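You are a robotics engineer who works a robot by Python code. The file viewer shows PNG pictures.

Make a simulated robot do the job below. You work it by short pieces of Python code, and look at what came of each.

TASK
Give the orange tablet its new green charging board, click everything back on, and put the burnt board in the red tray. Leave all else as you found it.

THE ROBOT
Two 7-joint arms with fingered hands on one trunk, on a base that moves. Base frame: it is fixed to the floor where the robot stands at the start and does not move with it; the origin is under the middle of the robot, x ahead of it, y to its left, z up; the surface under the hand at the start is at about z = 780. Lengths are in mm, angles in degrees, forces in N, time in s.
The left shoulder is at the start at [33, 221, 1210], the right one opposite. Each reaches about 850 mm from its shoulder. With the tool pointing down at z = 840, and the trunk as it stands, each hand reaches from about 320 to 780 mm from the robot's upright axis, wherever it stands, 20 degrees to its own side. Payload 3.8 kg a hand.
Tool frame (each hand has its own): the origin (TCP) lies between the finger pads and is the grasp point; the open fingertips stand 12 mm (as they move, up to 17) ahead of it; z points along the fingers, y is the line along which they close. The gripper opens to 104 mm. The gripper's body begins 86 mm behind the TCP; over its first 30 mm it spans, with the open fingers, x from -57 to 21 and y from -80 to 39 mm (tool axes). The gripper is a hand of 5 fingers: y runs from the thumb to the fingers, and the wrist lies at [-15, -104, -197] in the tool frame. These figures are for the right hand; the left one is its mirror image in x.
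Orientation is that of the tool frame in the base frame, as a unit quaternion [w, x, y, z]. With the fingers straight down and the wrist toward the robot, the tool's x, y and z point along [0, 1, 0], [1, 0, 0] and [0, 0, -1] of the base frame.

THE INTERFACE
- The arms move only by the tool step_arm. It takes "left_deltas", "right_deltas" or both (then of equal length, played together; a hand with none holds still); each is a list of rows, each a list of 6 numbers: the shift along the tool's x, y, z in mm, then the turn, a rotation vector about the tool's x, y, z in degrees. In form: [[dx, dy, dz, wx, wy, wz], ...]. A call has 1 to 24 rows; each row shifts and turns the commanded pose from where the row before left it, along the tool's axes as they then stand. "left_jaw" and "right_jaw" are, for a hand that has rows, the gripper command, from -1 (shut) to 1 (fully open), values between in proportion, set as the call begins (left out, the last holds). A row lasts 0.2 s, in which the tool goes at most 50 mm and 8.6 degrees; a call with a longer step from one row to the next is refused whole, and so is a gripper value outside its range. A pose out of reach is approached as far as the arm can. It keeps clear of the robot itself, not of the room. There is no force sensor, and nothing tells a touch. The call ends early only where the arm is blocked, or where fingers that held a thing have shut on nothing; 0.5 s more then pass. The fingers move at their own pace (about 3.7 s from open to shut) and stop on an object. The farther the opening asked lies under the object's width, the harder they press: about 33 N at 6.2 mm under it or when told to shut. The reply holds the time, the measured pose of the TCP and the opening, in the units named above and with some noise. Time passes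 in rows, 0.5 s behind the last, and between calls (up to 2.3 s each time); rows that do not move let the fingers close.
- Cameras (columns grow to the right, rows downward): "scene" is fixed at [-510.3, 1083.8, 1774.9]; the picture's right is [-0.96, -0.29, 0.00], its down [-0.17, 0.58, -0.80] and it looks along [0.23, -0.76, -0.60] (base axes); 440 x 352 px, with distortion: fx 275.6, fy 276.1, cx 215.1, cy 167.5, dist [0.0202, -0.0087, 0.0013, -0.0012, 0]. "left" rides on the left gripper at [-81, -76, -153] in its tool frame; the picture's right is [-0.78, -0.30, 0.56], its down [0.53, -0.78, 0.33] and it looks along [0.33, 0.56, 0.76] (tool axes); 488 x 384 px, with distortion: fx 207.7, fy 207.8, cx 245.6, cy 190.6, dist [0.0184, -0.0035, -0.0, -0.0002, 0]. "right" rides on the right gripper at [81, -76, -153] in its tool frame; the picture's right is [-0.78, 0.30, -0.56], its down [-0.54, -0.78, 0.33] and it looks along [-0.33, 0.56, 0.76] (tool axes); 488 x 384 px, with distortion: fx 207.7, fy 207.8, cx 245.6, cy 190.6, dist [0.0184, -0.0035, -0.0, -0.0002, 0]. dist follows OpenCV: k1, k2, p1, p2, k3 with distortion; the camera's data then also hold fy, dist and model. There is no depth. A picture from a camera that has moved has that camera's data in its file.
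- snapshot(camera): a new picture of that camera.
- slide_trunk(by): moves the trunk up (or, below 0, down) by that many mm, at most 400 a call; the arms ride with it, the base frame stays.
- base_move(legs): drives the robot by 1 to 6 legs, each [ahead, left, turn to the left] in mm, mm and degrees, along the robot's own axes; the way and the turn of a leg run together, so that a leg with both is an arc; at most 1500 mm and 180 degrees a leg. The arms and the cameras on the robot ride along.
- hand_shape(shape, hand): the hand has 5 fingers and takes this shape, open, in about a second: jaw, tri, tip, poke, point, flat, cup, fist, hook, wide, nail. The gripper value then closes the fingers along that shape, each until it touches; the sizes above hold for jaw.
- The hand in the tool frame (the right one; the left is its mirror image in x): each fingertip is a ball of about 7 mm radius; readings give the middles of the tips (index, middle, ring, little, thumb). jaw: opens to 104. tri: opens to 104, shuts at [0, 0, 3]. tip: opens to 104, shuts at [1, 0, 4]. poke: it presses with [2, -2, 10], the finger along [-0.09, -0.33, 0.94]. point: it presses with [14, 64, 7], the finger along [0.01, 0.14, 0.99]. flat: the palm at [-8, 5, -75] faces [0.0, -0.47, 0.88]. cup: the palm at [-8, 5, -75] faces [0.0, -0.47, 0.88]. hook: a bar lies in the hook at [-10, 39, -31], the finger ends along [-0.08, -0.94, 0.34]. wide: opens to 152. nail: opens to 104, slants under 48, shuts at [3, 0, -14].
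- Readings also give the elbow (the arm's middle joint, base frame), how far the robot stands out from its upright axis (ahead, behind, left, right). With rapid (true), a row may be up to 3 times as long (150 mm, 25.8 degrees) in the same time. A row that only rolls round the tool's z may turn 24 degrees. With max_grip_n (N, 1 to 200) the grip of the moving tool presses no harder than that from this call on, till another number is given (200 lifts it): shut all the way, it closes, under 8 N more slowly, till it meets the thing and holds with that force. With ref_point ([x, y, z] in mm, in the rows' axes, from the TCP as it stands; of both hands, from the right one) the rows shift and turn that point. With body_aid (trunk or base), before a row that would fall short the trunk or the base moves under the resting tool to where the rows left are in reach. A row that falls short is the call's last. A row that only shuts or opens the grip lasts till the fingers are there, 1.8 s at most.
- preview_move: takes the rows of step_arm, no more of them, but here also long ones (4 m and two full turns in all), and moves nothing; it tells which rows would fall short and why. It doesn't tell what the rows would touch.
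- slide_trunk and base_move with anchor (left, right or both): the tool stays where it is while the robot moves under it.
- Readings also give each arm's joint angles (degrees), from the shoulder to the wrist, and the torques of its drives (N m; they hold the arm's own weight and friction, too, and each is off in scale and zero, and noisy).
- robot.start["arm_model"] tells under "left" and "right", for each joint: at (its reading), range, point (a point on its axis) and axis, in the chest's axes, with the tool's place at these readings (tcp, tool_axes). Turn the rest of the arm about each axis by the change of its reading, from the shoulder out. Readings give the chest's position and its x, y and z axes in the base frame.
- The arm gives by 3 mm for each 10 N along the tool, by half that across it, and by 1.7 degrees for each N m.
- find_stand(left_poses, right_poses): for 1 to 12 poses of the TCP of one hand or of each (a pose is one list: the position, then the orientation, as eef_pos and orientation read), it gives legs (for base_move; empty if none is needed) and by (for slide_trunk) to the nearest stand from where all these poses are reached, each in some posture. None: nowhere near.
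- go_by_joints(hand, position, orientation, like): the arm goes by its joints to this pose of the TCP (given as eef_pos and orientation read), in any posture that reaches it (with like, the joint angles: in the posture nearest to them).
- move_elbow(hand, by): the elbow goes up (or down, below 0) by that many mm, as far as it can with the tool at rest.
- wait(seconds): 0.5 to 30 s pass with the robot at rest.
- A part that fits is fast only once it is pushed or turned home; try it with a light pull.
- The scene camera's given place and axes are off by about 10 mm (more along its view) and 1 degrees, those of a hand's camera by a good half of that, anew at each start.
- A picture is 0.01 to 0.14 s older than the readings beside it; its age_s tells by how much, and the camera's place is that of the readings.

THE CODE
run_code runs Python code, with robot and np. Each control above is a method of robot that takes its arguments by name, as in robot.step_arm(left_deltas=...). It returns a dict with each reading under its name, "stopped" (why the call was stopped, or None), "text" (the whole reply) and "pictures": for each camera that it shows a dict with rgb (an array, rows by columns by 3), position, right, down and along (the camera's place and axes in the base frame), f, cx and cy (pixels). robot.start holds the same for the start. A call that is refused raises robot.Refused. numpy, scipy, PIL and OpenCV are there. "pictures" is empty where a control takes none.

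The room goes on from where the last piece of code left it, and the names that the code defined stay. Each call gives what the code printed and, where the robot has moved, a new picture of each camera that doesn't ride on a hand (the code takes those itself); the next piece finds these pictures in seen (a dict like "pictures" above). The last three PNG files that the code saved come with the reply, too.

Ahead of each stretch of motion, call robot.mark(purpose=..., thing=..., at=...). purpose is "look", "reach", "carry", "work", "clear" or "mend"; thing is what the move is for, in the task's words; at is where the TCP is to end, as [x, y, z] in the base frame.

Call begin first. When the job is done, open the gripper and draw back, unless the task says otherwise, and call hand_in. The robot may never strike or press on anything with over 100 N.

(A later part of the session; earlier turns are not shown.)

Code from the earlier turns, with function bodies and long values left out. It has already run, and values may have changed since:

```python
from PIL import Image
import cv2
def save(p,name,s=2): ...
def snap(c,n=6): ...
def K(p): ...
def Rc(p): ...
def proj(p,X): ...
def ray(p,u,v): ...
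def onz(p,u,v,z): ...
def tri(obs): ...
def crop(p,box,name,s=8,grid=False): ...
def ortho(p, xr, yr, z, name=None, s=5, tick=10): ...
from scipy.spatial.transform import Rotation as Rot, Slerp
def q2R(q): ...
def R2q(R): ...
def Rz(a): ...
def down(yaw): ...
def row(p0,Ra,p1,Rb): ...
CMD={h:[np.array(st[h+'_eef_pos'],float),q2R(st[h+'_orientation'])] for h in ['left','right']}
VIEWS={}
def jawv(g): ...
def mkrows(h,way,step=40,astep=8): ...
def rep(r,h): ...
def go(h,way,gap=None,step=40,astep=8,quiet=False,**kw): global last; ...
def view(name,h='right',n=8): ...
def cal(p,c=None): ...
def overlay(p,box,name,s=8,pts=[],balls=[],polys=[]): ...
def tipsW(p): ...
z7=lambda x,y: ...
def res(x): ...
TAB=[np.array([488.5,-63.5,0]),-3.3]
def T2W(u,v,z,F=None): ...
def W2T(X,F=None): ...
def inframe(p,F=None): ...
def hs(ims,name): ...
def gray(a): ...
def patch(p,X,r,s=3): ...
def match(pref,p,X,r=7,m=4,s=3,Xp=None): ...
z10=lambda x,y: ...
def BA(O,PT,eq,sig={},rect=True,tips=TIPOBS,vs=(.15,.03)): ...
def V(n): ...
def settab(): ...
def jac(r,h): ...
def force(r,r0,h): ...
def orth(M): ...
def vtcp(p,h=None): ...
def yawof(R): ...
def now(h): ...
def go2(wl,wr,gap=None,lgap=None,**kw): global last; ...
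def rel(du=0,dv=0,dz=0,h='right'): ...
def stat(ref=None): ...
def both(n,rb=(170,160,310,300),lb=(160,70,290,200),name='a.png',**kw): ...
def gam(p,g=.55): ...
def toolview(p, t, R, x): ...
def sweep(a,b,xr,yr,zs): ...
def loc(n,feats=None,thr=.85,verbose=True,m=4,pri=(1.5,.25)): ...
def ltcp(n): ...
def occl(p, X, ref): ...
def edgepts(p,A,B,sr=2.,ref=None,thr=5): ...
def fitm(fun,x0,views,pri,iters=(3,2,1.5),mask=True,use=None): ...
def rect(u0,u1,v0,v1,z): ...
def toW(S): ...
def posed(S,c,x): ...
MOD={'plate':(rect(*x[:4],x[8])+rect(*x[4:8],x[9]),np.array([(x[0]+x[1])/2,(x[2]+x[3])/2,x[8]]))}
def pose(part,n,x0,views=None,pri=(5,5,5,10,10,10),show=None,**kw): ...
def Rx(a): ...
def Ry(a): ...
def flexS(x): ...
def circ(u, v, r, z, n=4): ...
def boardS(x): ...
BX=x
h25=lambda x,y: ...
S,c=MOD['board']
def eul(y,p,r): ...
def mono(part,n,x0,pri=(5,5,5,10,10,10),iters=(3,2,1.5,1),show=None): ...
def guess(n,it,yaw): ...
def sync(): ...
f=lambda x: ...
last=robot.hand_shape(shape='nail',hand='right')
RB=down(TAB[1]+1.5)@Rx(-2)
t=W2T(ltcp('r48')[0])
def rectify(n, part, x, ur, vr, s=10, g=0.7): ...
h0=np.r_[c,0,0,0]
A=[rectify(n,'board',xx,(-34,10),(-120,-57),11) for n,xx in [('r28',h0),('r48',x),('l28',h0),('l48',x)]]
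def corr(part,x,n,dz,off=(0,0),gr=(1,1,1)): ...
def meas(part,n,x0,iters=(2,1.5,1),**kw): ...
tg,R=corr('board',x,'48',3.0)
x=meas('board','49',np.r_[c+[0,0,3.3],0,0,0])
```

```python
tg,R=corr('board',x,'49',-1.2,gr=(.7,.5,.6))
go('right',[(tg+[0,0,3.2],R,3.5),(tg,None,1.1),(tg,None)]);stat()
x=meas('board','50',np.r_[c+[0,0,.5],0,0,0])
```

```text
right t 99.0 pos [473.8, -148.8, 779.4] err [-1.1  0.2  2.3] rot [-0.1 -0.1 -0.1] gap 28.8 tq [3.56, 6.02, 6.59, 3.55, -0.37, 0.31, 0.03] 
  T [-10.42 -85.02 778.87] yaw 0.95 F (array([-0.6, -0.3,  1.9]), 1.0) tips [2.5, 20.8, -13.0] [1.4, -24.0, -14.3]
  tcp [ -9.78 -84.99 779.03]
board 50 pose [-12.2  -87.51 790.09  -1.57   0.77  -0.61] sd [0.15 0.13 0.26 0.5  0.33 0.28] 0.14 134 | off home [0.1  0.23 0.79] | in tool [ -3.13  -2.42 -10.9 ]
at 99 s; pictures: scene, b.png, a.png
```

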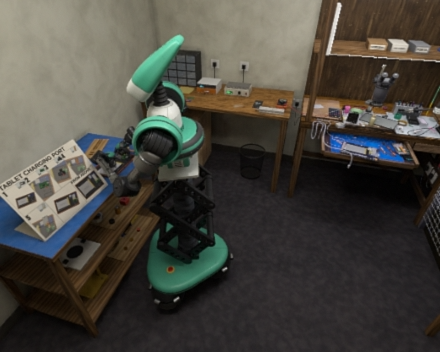

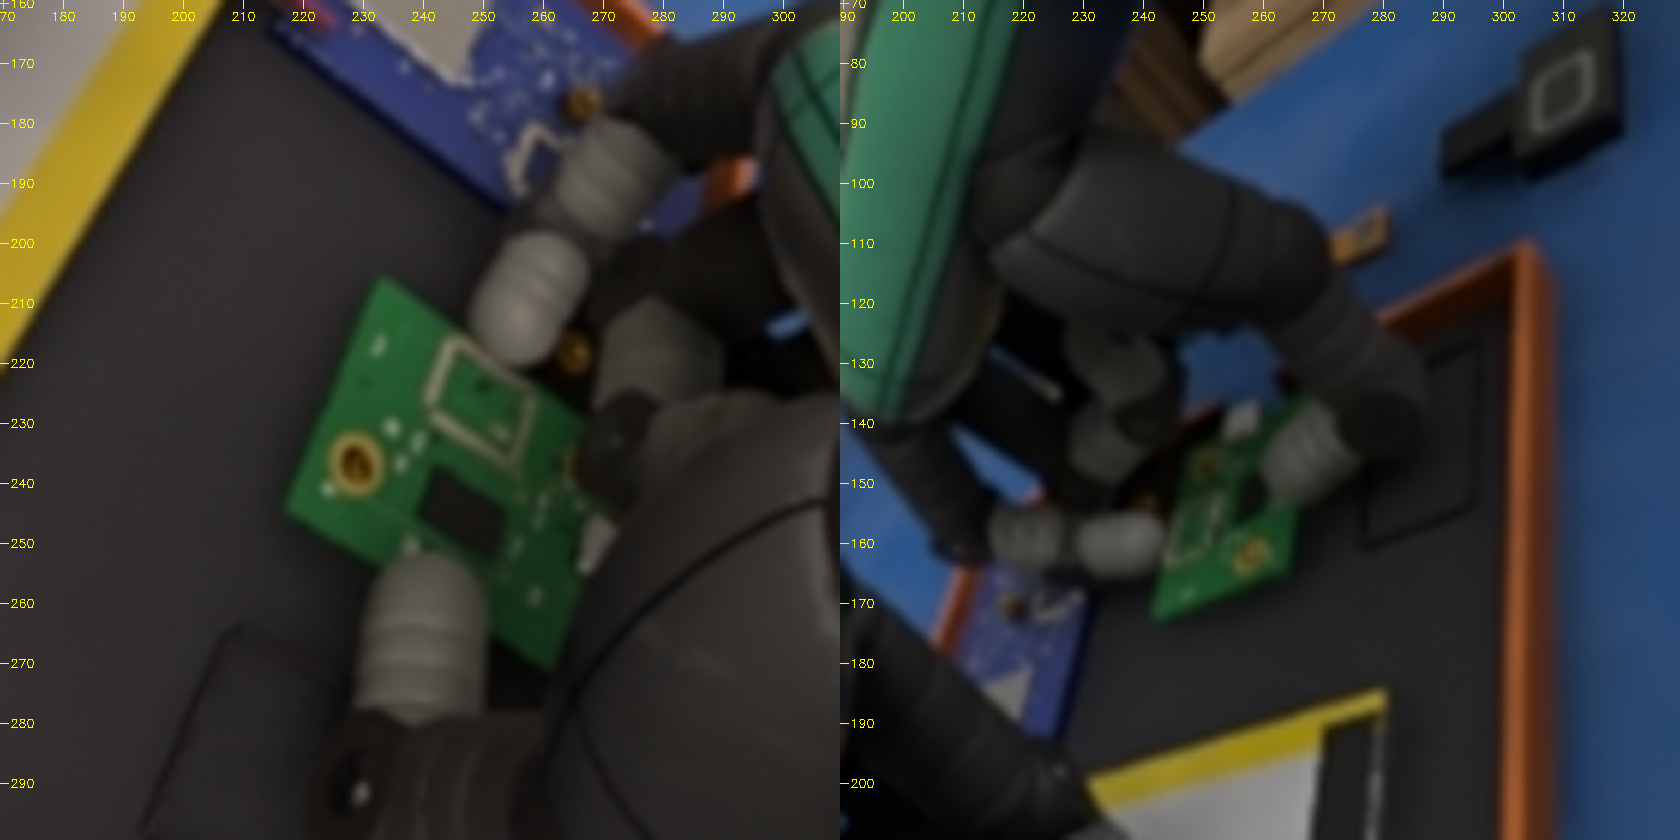

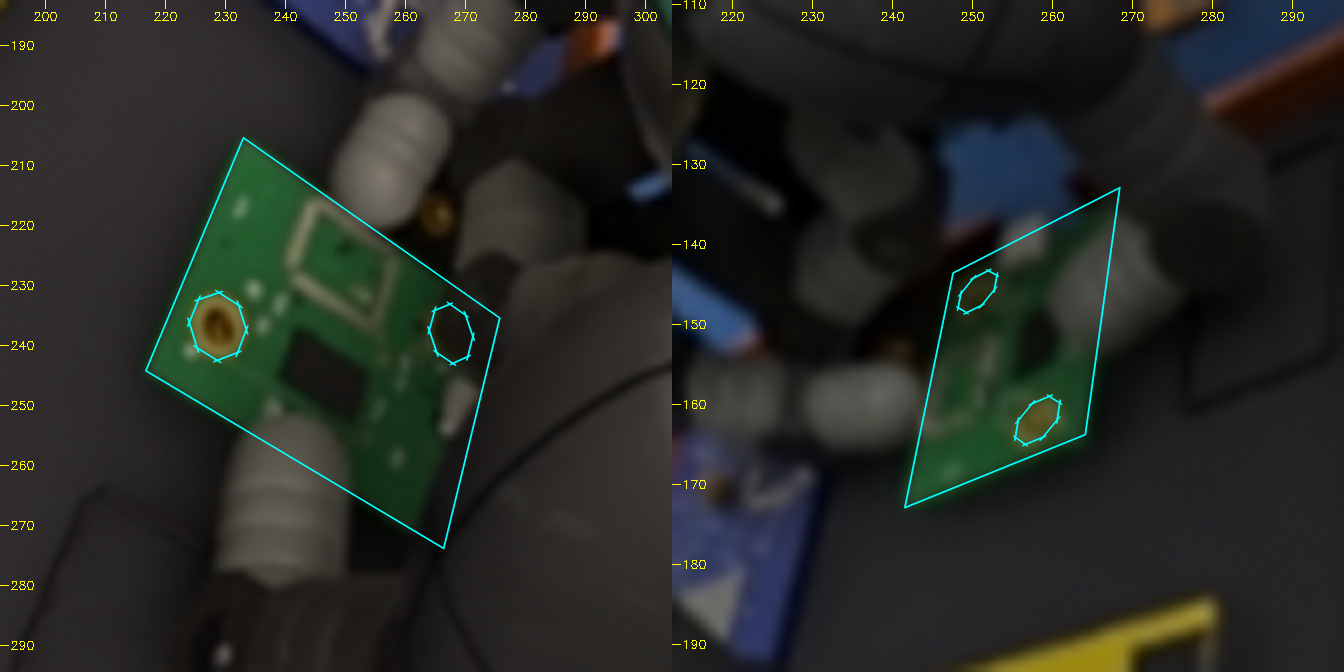

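```python
robot.mark(purpose='clear',thing='new green charging board',at=rel(0,0,10).tolist())
t0=CMD['right'][0].copy()
go('right',[(t0,None),(t0,None)],gap=41,max_grip_n=20);stat()
RB=down(TAB[1])@Rx(-1);OFF=np.array([1.2,.5,0])
def TW(u,v,z): return T2W(u+OFF[0],v+OFF[1],z)
robot.mark(purpose='work',thing='new green charging board (click it onto its pins)',at=T2W(-19.5,-73.5,780).tolist())
go('right',[(TW(-14,-80,789),RB,8)])
x=meas('board','51',np.r_[c+[0,0,.5],0,0,0])
go('right',[(TW(-19.5,-73.5,786),None,2)],gap=3);stat();Rfree=last
while last['right_finger_gap']>6: go('right',[(CMD['right'][0],None)]);Rfree=last
go('right',[(TW(-19.5,-73.5,782),None,4),(TW(-19.5,-73.5,775),None,1.8)]);stat()
both('52',lb=(190,70,330,210),name='b.png')
```

```text
right t 100.7 pos [473.8, -149.0, 778.6] err [-1.1 -0.   1.5] rot [-0.  -0.  -0.1] gap 42.2 tq [4.12, 6.75, 7.29, 3.89, -0.5, 0.18, 0.01] 
  T [-10.38 -83.77 780.1 ] yaw 0.91 F (array([ 0.3,  0.5, -0.7]), -0.3) tips [0.5, 26.8, -14.3] [2.8, -28.7, -15.1]
right t 101.6 pos [470.4, -144.3, 788.9] err [-0.6  0.3 -0.1] rot [-0.4 -0.2  0.1] gap 42.2 tq [4.45, 6.01, 7.26, 3.91, -0.45, 0.19, -0.01] 
  tcp [-14.09 -80.76 788.99]
board 51 pose [-12.36 -87.51 789.64  -0.24  -0.21   0.1 ] sd [0.12 0.12 0.19 0.31 0.27 0.22] 0.11 146 | off home [-0.06  0.23  0.35] | in tool [-6.76  1.73 -0.59]
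right t 103.1 pos [464.3, -138.3, 786.8] err [-1.7 -0.6  0.8] rot [-0.4 -0.2  0. ] gap 10.6 tq [3.87, 6.34, 7.27, 4.15, -0.4, 0.19, -0.01] 
  T [-20.93 -74.37 787.47] yaw 0.0 F (array([ 1.1,  0.4, -1.3]), 0.2) tips [3.1, 10.0, -13.5] [2.3, -15.4, -14.7]
right t 103.9 pos [464.2, -138.1, 786.8] err [-1.8 -0.4  0.8] rot [-0.4 -0.2  0.1] gap 2.9 tq [4.07, 6.44, 7.21, 4.13, -0.47, 0.2, 0.02] 
right t 105.4 pos [467.6, -137.3, 780.9] err [1.6 0.4 5.9] rot [-0.3 -0.6  0.2] gap 4.6 tq [2.16, 5.31, 5.42, 3.13, -0.01, 0.28, -0.01] 
  T [-17.95 -73.4  780.35] yaw 0.12 F (array([-0.6, -1.3,  5.8]), 4.6) tips [4.8, 7.7, -14.2] [2.9, -8.0, -16.4]
at 105 s; pictures: scene, a.png, b.png
```

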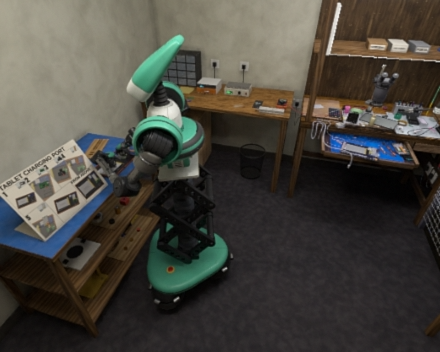

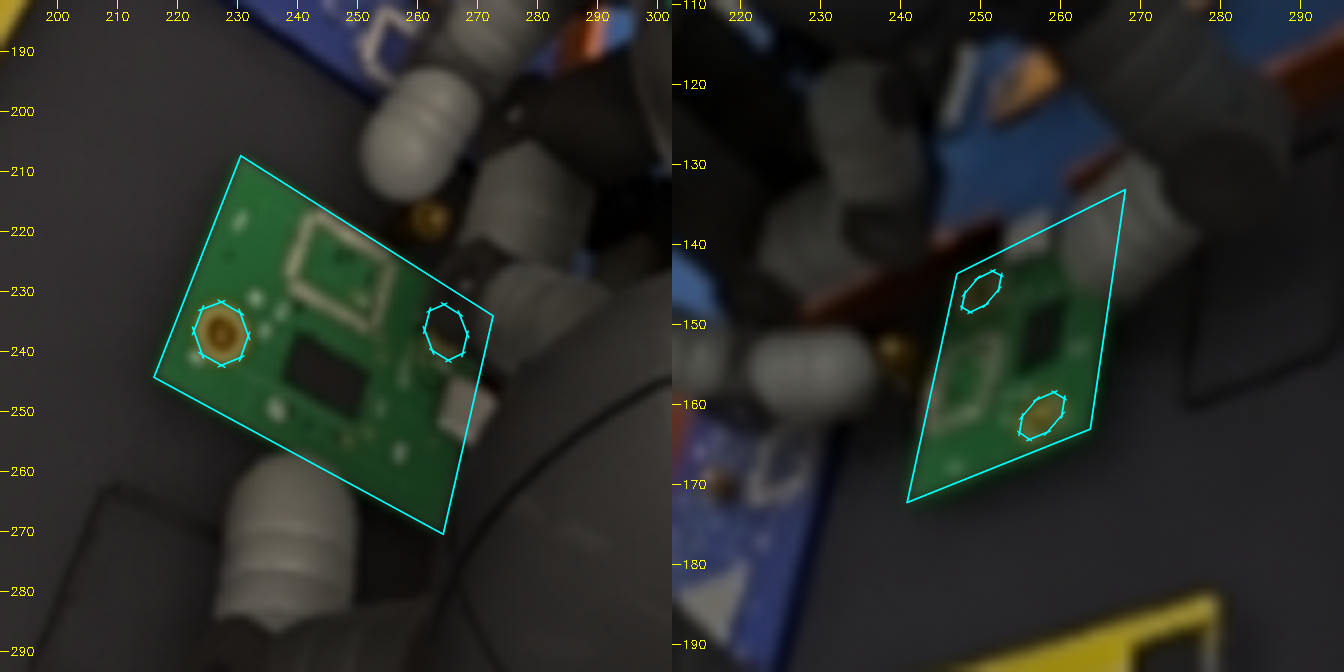

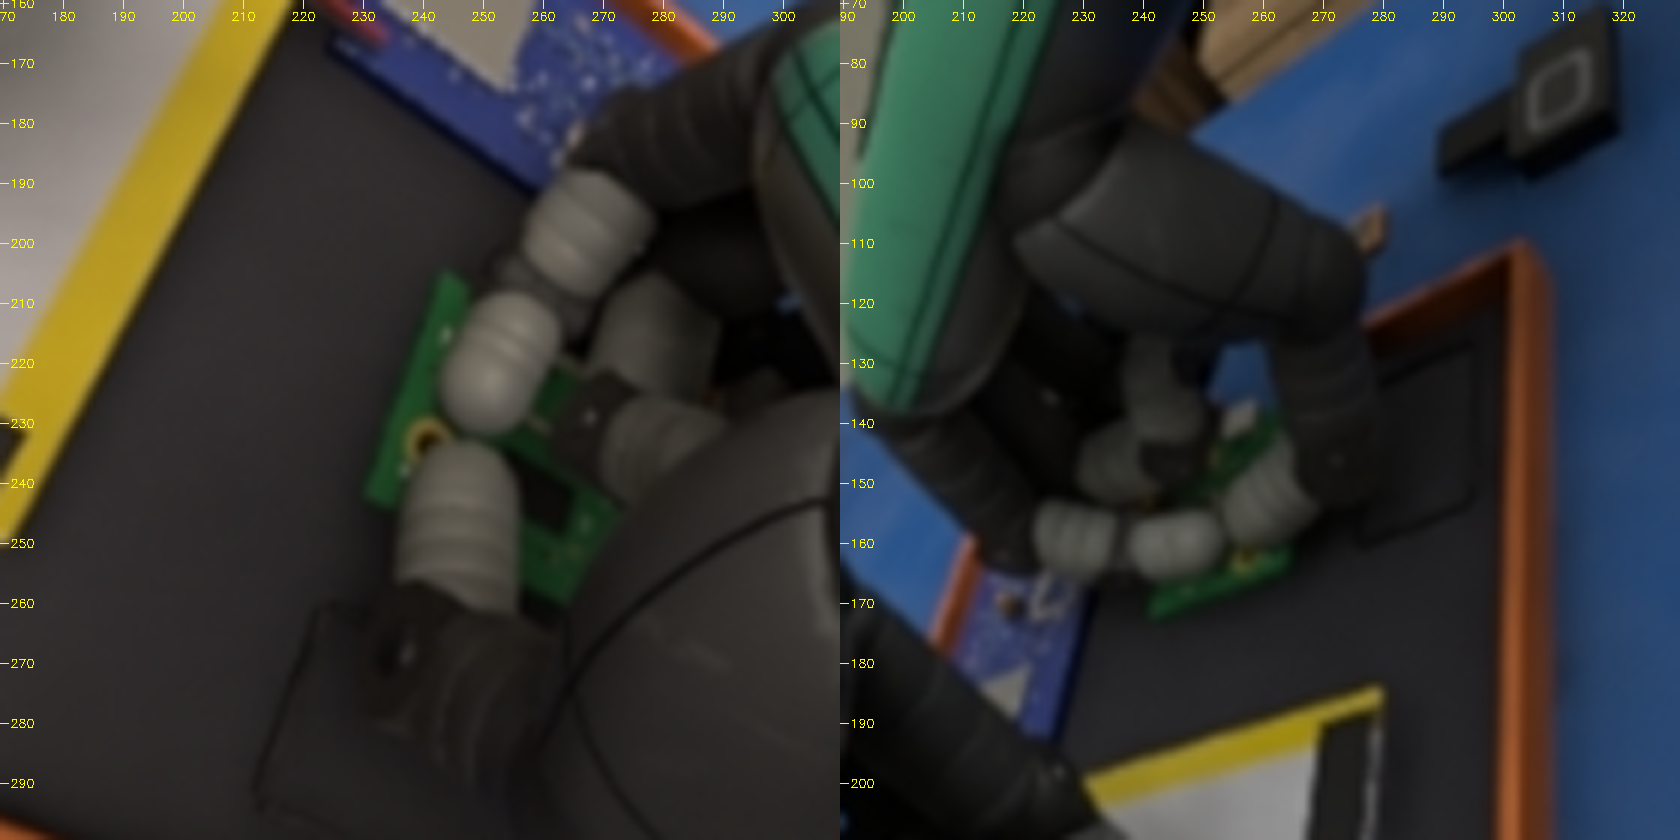

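```python
go('right',[(TW(-23,-74,768),None,2.7)]);stat()
go('right',[(TW(-19.5,-74,787),None,10),(TW(-12,-92,789),None,20),(TW(-3.5,-104.5,786),None,16)]);stat();Rfree=last
both('53',lb=(190,70,330,210),name='a.png');loc('r53',verbose=False);loc('l53',verbose=False);print(W2T(ltcp('r53')[0]))
x=pose('board','53',np.r_[c,0,0,0],iters=(1.5,1,1))
go('right',[(TW(-3.5,-104.5,781),None,5),(TW(-9.5,-105.5,768),None,2.9)]);stat()
both('54',lb=(190,70,330,210),name='b.png');loc('r54',verbose=False);loc('l54',verbose=False);print(W2T(ltcp('r54')[0]))
x=pose('board','54',np.r_[c,0,0,0],iters=(1.5,1,1))
```

```text
right t 106.5 pos [464.2, -138.3, 779.8] err [ 1.8 -0.3 11.8] rot [-0.1 -1.   0.3] gap 4.8 tq [-1.69, 4.37, 0.39, -0.38, 1.21, -0.69, -0.25] 
  T [-20.26 -72.45 779.61] yaw 0.16 F (array([ 1.8,  0.2, 17.3]), 19.7) tips [4.2, 6.8, -15.6] [2.9, -6.9, -17.3]
right t 107.8 pos [481.2, -170.9, 787.1] err [ 1.3 -1.2  1.1] rot [-0.3 -0.3  0.1] gap 4.0 tq [4.3, 6.43, 7.34, 3.95, -0.5, 0.17, 0.03] 
  T [  -2.9  -106.07  787.26] yaw 0.05 F (array([-0.3,  0.2,  0.2]), -0.2) tips [2.7, 9.3, -12.8] [2.1, -10.1, -15.2]
[  -2.28 -107.13  786.46]
board 53 pose [-12.35 -88.26 789.21  -0.11  -0.88  -0.13] sd [0.07 0.06 0.14 0.25 0.24 0.14] 0.14 188 | off home [-0.05 -0.52 -0.08] | in tool [18.89 -9.94 -3.06]
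right t 109.5 pos [478.5, -169.3, 781.1] err [ 4.7  1.  13.1] rot [-0.3 -1.1  0.2] gap 6.1 tq [-4.15, 3.88, -1.29, -0.03, 1.85, -0.19, -0.1] 
  T [  -4.37 -105.68  781.52] yaw 0.19 F (array([ 1.4, -3.5, 23.5]), 23.9) tips [2.9, 9.9, -12.3] [1.7, -8.3, -17.2]
[  -4.01 -105.77  781.39]
board 54 pose [-11.98 -88.09 789.29   0.16  -0.55   0.18] sd [0.09 0.07 0.18 0.3  0.27 0.17] 0.15 165 | off home [ 0.33 -0.35 -0.  ] | in tool [17.7  -7.59 -8.22]
at 109 s; pictures: scene, a.png, b.png
```

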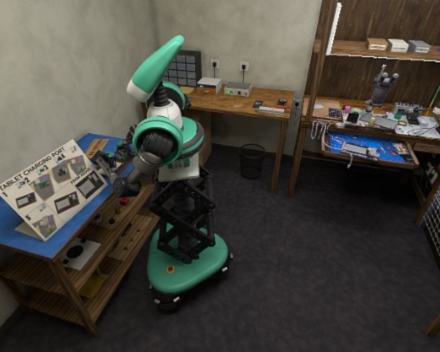

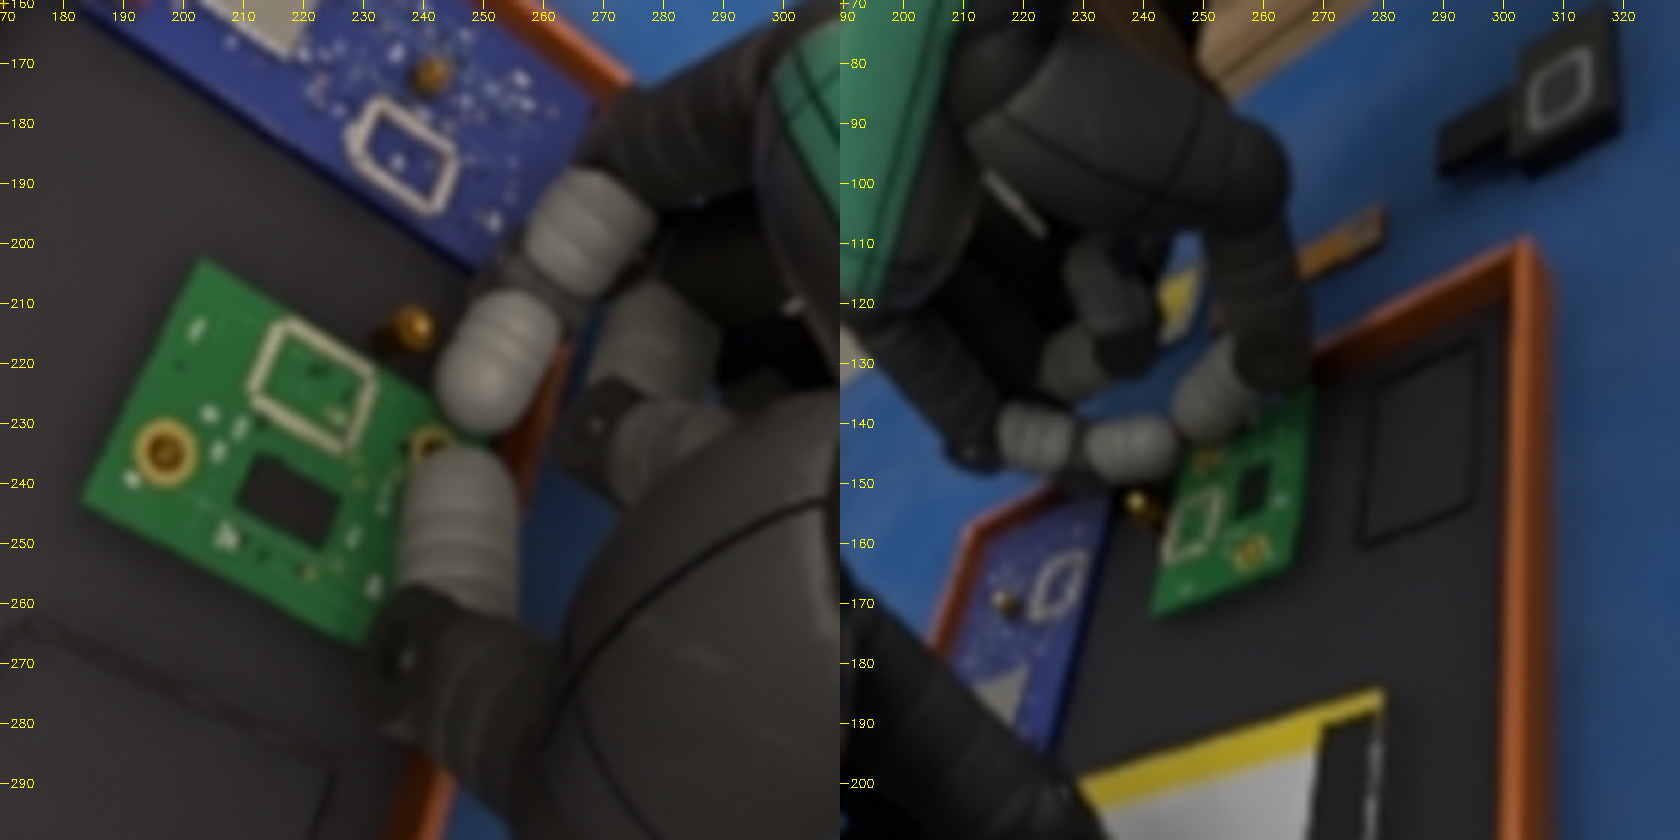

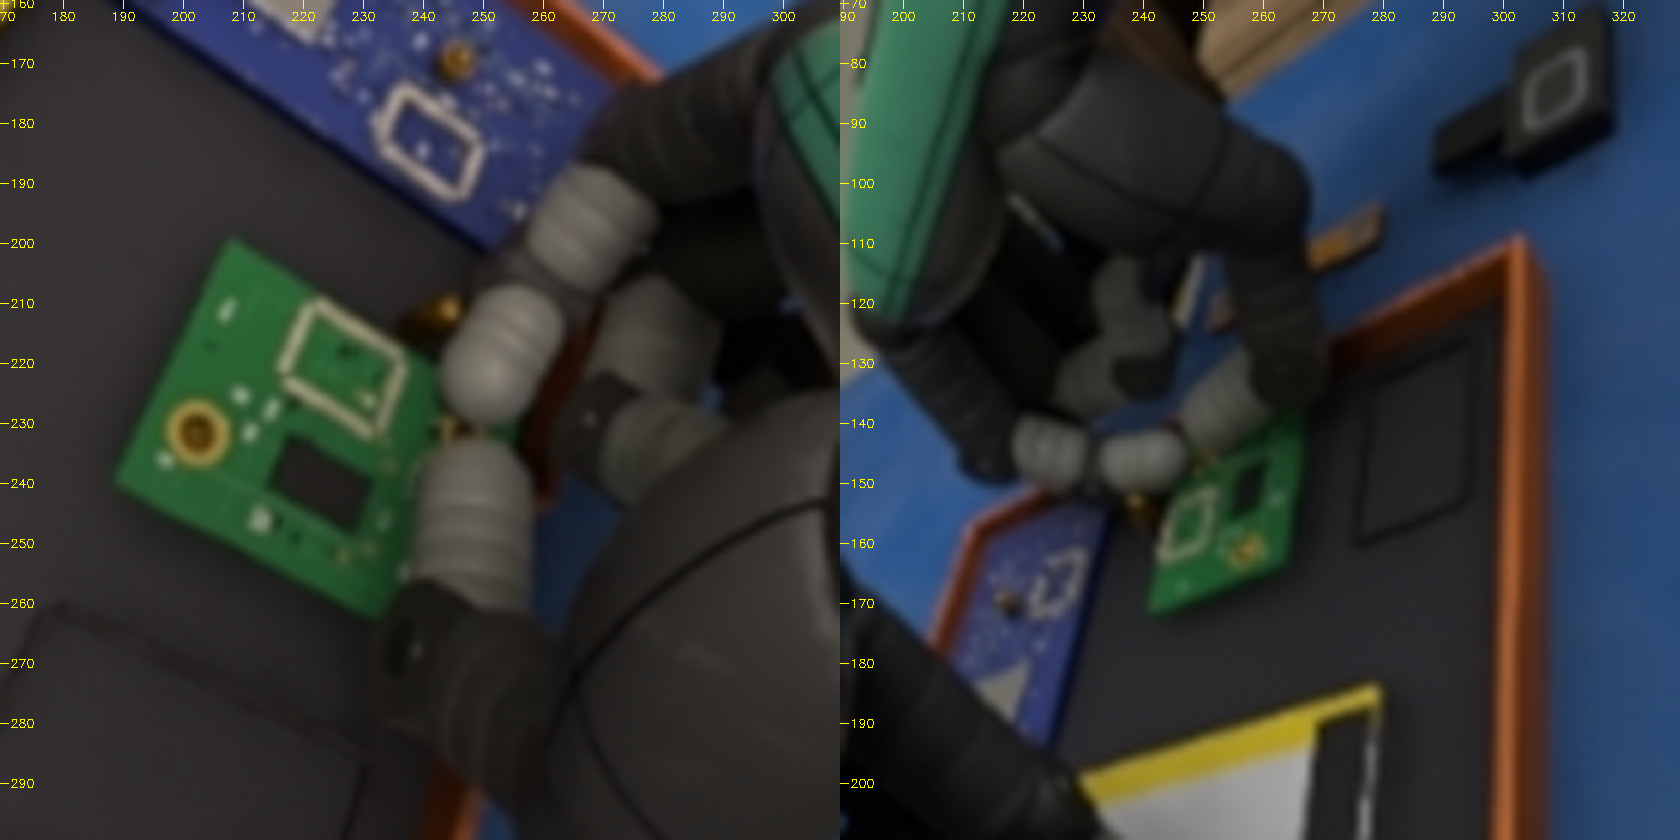

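```python
robot.mark(purpose='work',thing='new green charging board (light test pull)',at=T2W(-11,-84.5,779).tolist())
go('right',[(TW(-4,-104,788),None,11)],quiet=True)
go('right',[(TW(-8,-92,790),None,15),(TW(-11,-84,787),None,5)],gap=41,quiet=True)
while last['right_finger_gap']<39: go('right',[(CMD['right'][0],None)],gap=41,quiet=True)
go('right',[(TW(-11,-84,778.8),None,3)]);stat()
go('right',[(CMD['right'][0],None)]*4,gap=10,max_grip_n=5);stat();Rg=last
x=meas('board','55',np.r_[c,0,0,0],iters=(1.5,1,1))
go('right',[(rel(0,0,2.2),None,.8)]);stat(Rg)
x=meas('board','56',np.r_[c,0,0,0],iters=(1.5,1,1))
```

```text
right t 110.9 pos [479.4, -170.0, 788.7] err [ 0.  -0.8  0.7] rot [-0.3 -0.3 -0.1] gap 4.7 tq [3.49, 6.9, 7.67, 4.01, -0.38, 0.23, 0.02] STOP: stopped in row 2 (right hand): the held thing left the tool; the commanded pose is now the measured one
time: 110.9
left_eef_pos: [462.3, -32.5, 799.6]
left_orientation: [0.121, 0.978, 0.169, 0.018]
left_finger_gap: 0.0
left_shape: poke
left_fingertips: [[-2.3, 0.8, 3.0], [8.5, -3.5, -46.9], [25.7, -6.6, -54.8], [36.7, -8.8, -62.6], [-5.8, -3.6, -41.1]]
left_joint angles: [37.3, -2.2, -58.3, 73.0, 60.8, -53.1, -46.1]
left_joint torques: [11.37, -6.44, 3.07, 6.96, 0.34, 0.59, -0.06]
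left_elbow: [150.2, 293.3, 975.3]
right_eef_pos: [479.4, -170.0, 788.7]
right_orientation: [0.01, 0.731, 0.683, 0.006]
right_finger_gap: 4.7
right_shape: nail
right_fingertips: [[4.1, 8.6, -13.6], [-7.7, -3.7, -47.1],
right t 113.0 pos [473.3, -149.9, 779.1] err [-0.4 -1.1  0.3] rot [-0.3 -0.1  0.1] gap 41.1 tq [3.46, 7.1, 7.61, 4.36, -0.5, 0.25, 0.01] 
  T [-11.83 -85.12 781.03] yaw -0.05 F (array([ 0.5, -0.1, -1. ]), -0.4) tips [1.0, 28.5, -14.5] [0.8, -27.4, -15.5]
right t 114.7 pos [473.1, -150.3, 779.4] err [-0.6 -1.5  0.6] rot [-0.3 -0.1  0.3] gap 29.6 tq [4.21, 6.89, 7.09, 4.15, -0.31, 0.36, 0.02] 
  T [-12.01 -85.46 781.24] yaw -0.04 F (array([ 0.2, -1. ,  0.5]), 0.5) tips [2.5, 22.1, -13.3] [1.8, -23.9, -14.2]
  tcp [-11.11 -85.5  780.18]
board 55 pose [-12.6  -87.75 789.1   -0.09  -0.97  -0.08] sd [0.12 0.1  0.19 0.28 0.28 0.19] 0.08 135 | off home [-0.3  -0.01 -0.2 ] | in tool [-2.29 -1.31 -8.94]
right t 115.7 pos [472.8, -150.0, 782.6] err [-0.9 -1.2  1.6] rot [-0.3 -0.1  0.1] gap 29.8 tq [4.69, 6.89, 7.46, 4.75, -0.4, 0.6, 0.07] 
  T [-11.36 -84.5  783.73] yaw -0.01 F (array([-0.4, -0.8, -1.1]), -1.9) tips [2.5, 22.1, -13.3] [1.8, -23.9, -14.2]
  tcp [-10.85 -85.38 781.9 ]
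board 56 pose [-12.53 -87.64 790.78  -2.    -1.53   0.06] sd [0.12 0.11 0.19 0.27 0.3  0.18] 0.11 142 | off home [-0.22  0.11  1.48] | in tool [-2.3  -1.49 -8.9 ]
at 116 s; pictures: scene, b.png, a.png
```

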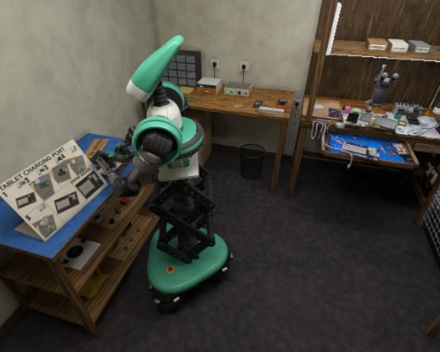

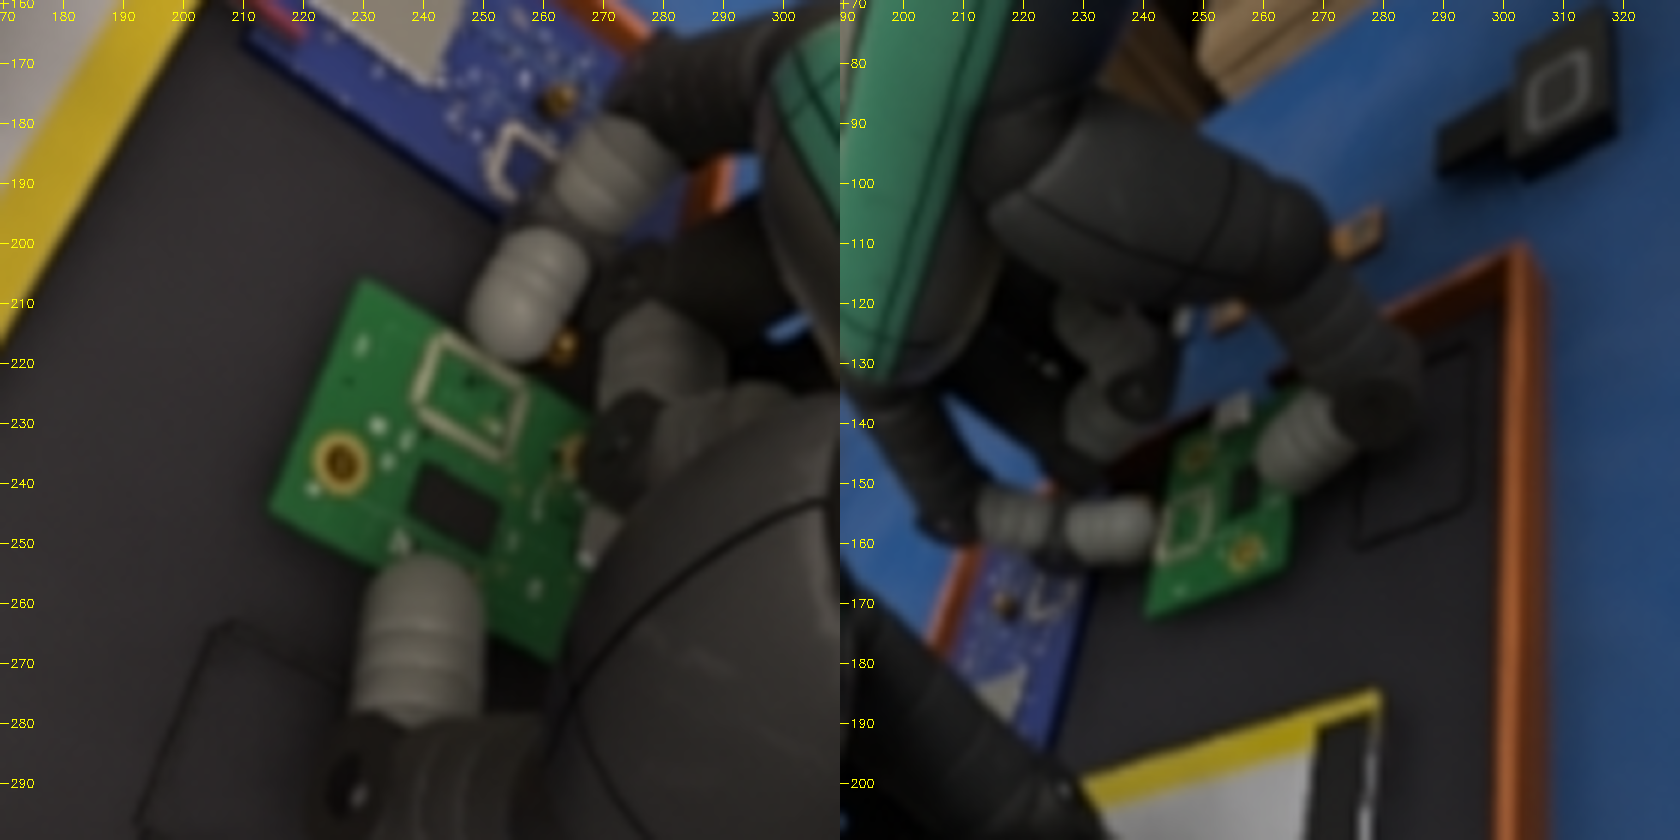

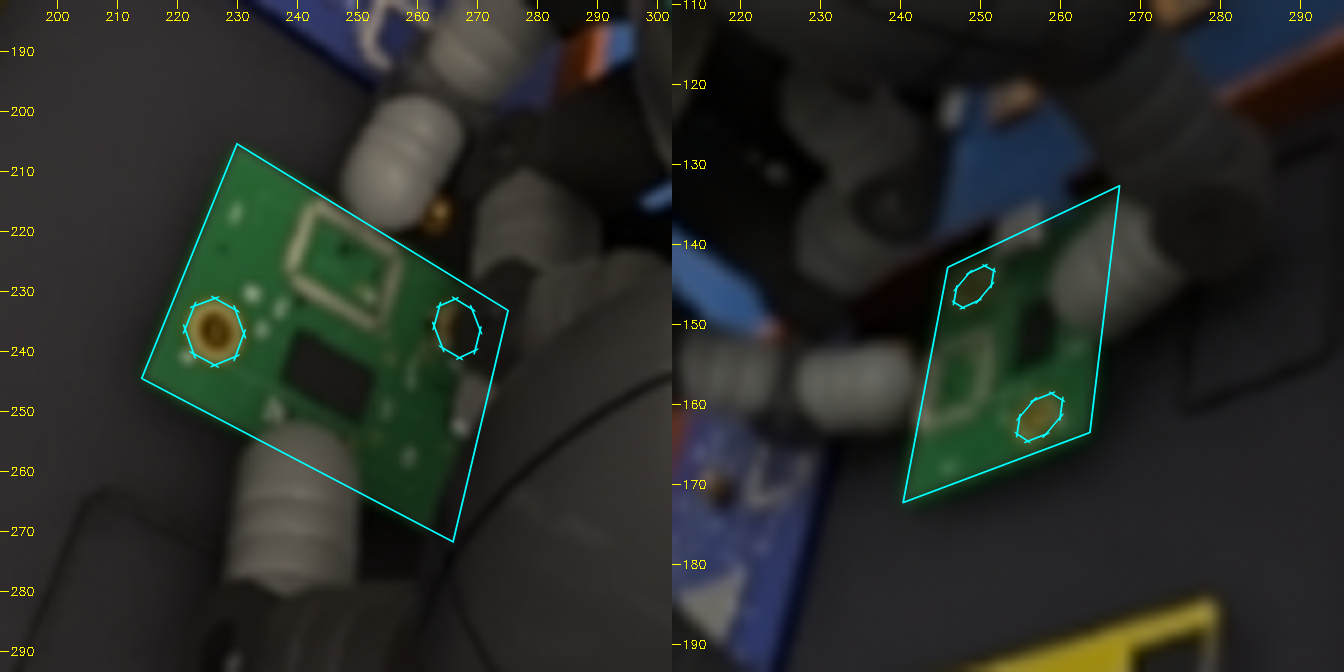

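```python
CMD['right'][0]=CMD['right'][0]+[0,-.8,.7]
CMD['left']=[np.array([462.3,-32.5,799.6]),CMD['left'][1]]
def shift(a,b,box):
    x0,y0,x1,y1=box;A=gray(VIEWS[a]['rgb'])[y0:y1,x0:x1];B=gray(VIEWS[b]['rgb']);w=np.float32([[1,0,x0],[0,1,y0]])
    try: cc,w=cv2.findTransformECC(A,B,w,cv2.MOTION_TRANSLATION,(3,100,1e-6),None,1)
    except Exception as e: return None
    return np.round(w[:,2]-[x0,y0],2),round(cc,3)
for nm,b in [('speaker on bench',(298,70,322,102)),('tablet corner',(290,105,312,128)),('fence',(272,150,298,165)),('board ring',(251,156,266,168)),('board corner',(238,164,252,176)),('main post',(205,165,232,182)),('battery corner',(262,178,285,198)),('battery left',(268,330,300,360))]: print(nm,shift('l55','l56',b))
for nm,b in [('board',(212,208,240,248)),('main',(215,162,256,192)),('fence',(192,258,222,295))]: print('R',nm,shift('r55','r56',b))
hs([overlay(gam(V(n),.7),(208,200,262,256),None,13) for n in ['r55','r56']],'a.png')
```

```text
speaker on bench (array([-0.12, -0.38]), 0.998)
tablet corner (array([-0.15, -0.19]), 0.996)
fence (array([-0.25, -0.2 ]), 0.98)
board ring (array([-0.71, -0.53]), 0.974)
board corner (array([-0.91, -0.45]), 0.996)
main post (array([-0.31, -0.11]), 0.989)
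battery corner (array([-0.2 , -0.09]), 0.997)
battery left (array([-0.31,  0.55]), 0.998)
R board (array([-0.5 ,  0.39]), 0.979)
R main (array([-1.11,  0.98]), 0.993)
R fence (array([-0.8 ,  0.18]), 0.972)
at 116 s; pictures: a.png
```

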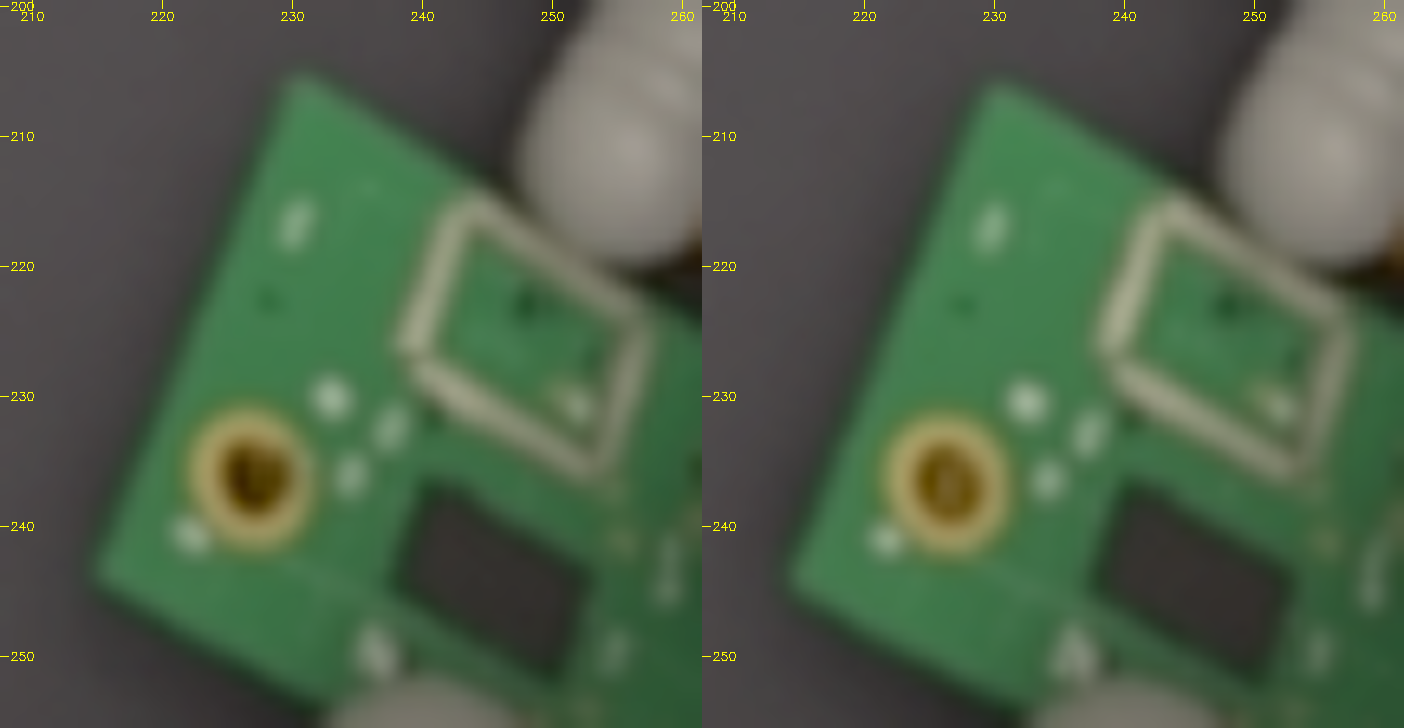

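```python
_go=go
def go(h,way,*a,**k):
    r=_go(h,way,*a,**k)
    if r['stopped']: sync()
    return r
robot.mark(purpose='mend',thing='new green charging board (lift it clear and press it home again)',at=T2W(-11,-85,778).tolist())
go('right',[(rel(0,0.2,3.5),None,1.8)]);stat();Rfree=last
x=meas('board','57',np.r_[c+[-.2,.3,5],-2,-1.5,0])
if np.abs(x[:2]-c[:2]).max()<2 and np.abs(x[3:]).max()<6 and x[2]-c[2]>3:
    tg,R=corr('board',x,'57',2.4,gr=(.7,.7,.8))
    go('right',[(tg,R,3.5),(tg,None)]);stat();Rfree=last
    x=meas('board','58',np.r_[c+[0,0,2.8],0,0,0])
```

```text
right t 116.3 pos [472.5, -150.5, 784.2] err [-1.3 -1.1 -1. ] rot [-0.2 -0.4  0.2] gap 29.8 tq [3.64, 6.92, 7.23, 4.22, -0.45, 0.16, 0.06] 
  T [-12.49 -83.81 786.14] yaw 0.17 F (array([ 0.7, -0. , -0.5]), 0.3) tips [2.5, 22.1, -13.3] [1.8, -23.9, -14.2]
  tcp [-11.28 -85.77 784.48]
board 57 pose [-12.88 -88.49 793.55   2.2   -0.86  -0.63] sd [0.14 0.14 0.22 0.4  0.36 0.28] 0.21 135 | off home [-0.58 -0.75  4.25] | in tool [-2.77 -1.39 -9.09]
right t 116.8 pos [471.4, -150.9, 784.0] err [-2.8 -2.   0.7] rot [ 0.  -0.2  0.2] gap 29.8 tq [4.48, 7.32, 6.92, 3.71, -0.4, 0.09, -0.02] 
  T [-11.   -84.22 785.5 ] yaw 0.67 F (array([-0.2,  0.3,  0.9]), 0.7) tips [2.5, 22.1, -13.3] [1.8, -23.9, -14.2]
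  tcp [-11.88 -86.15 784.7 ]
board 58 pose [-12.89 -88.38 792.66   1.49  -1.39   0.56] sd [0.11 0.11 0.18 0.26 0.3  0.18] 0.15 145 | off home [-0.58 -0.64  3.36] | in tool [-2.43 -0.92 -7.9 ]
at 117 s; pictures: scene, b.png, a.png
```

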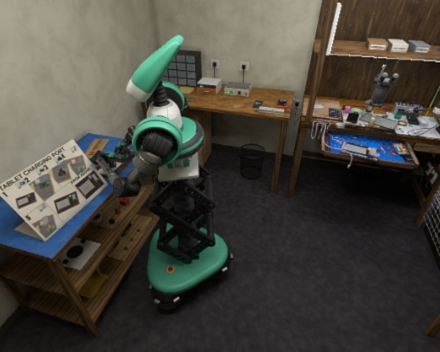

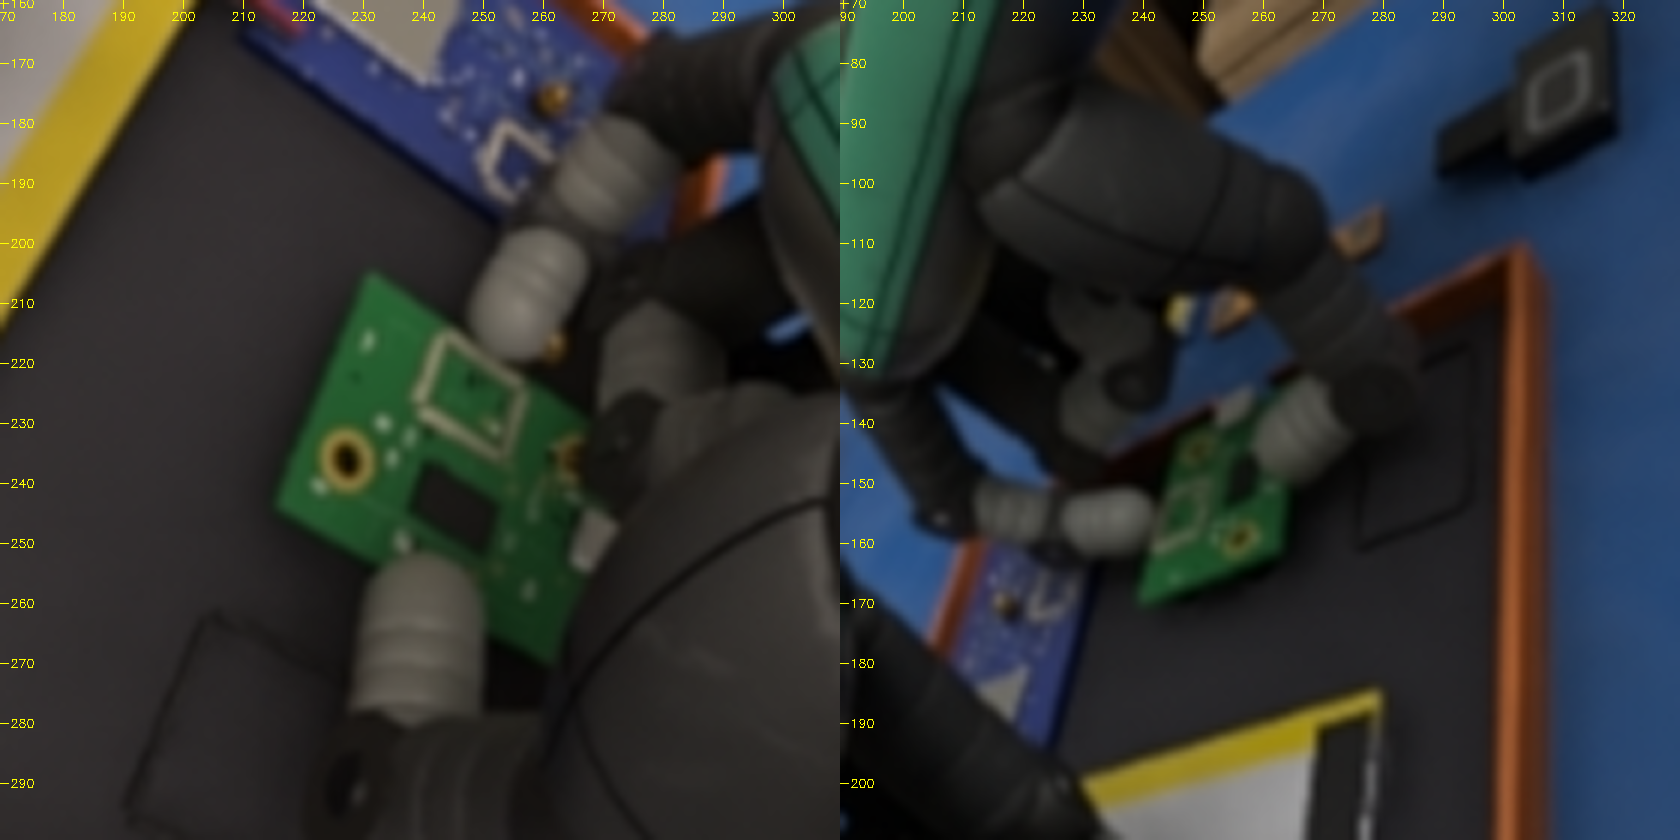

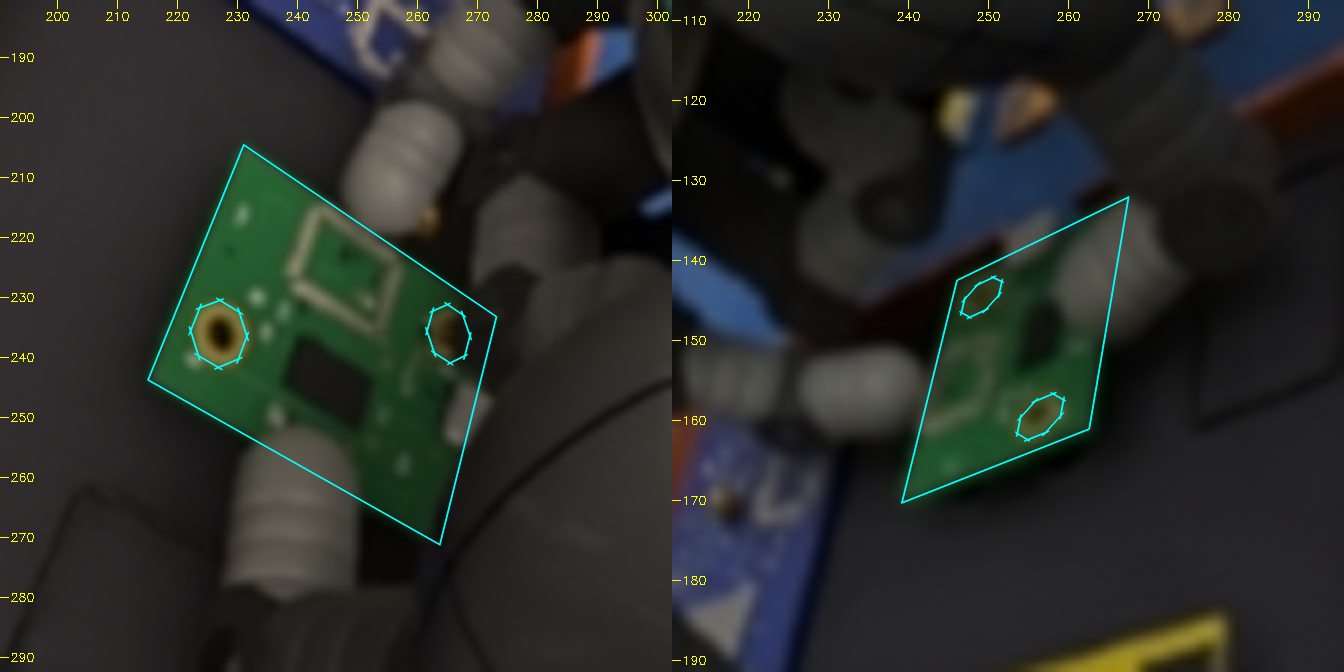

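```python
tg,R=corr('board',x,'58',-1.8,gr=(.5,.5,.5))
go('right',[(tg+[0,0,4.6],R,3.5),(tg+[0,0,4.2],R,3.5),(tg,None,1.1),(tg,None)]);stat()
x=meas('board','59',np.r_[c+[0,0,.5],0,0,0])
```

```text
right t 118.3 pos [474.2, -149.7, 779.1] err [-0.6 -1.3  1. ] rot [-0.2 -0.2  0.4] gap 29.2 tq [4.53, 6.38, 6.95, 4.34, -0.37, 0.45, 0.09] 
  T [-10.3  -82.85 780.14] yaw 0.55 F (array([-0.7, -1.7,  0.3]), -1.1) tips [2.1, 20.2, -14.1] [1.8, -23.9, -14.2]
  tcp [-10.32 -84.65 779.29]
board 59 pose [-12.3  -87.66 789.55  -0.37   0.5   -0.19] sd [0.13 0.12 0.22 0.32 0.31 0.2 ] 0.12 130 | off home [0.   0.08 0.25] | in tool [ -3.44  -2.03 -10.12]
at 118 s; pictures: scene, b.png, a.png
```

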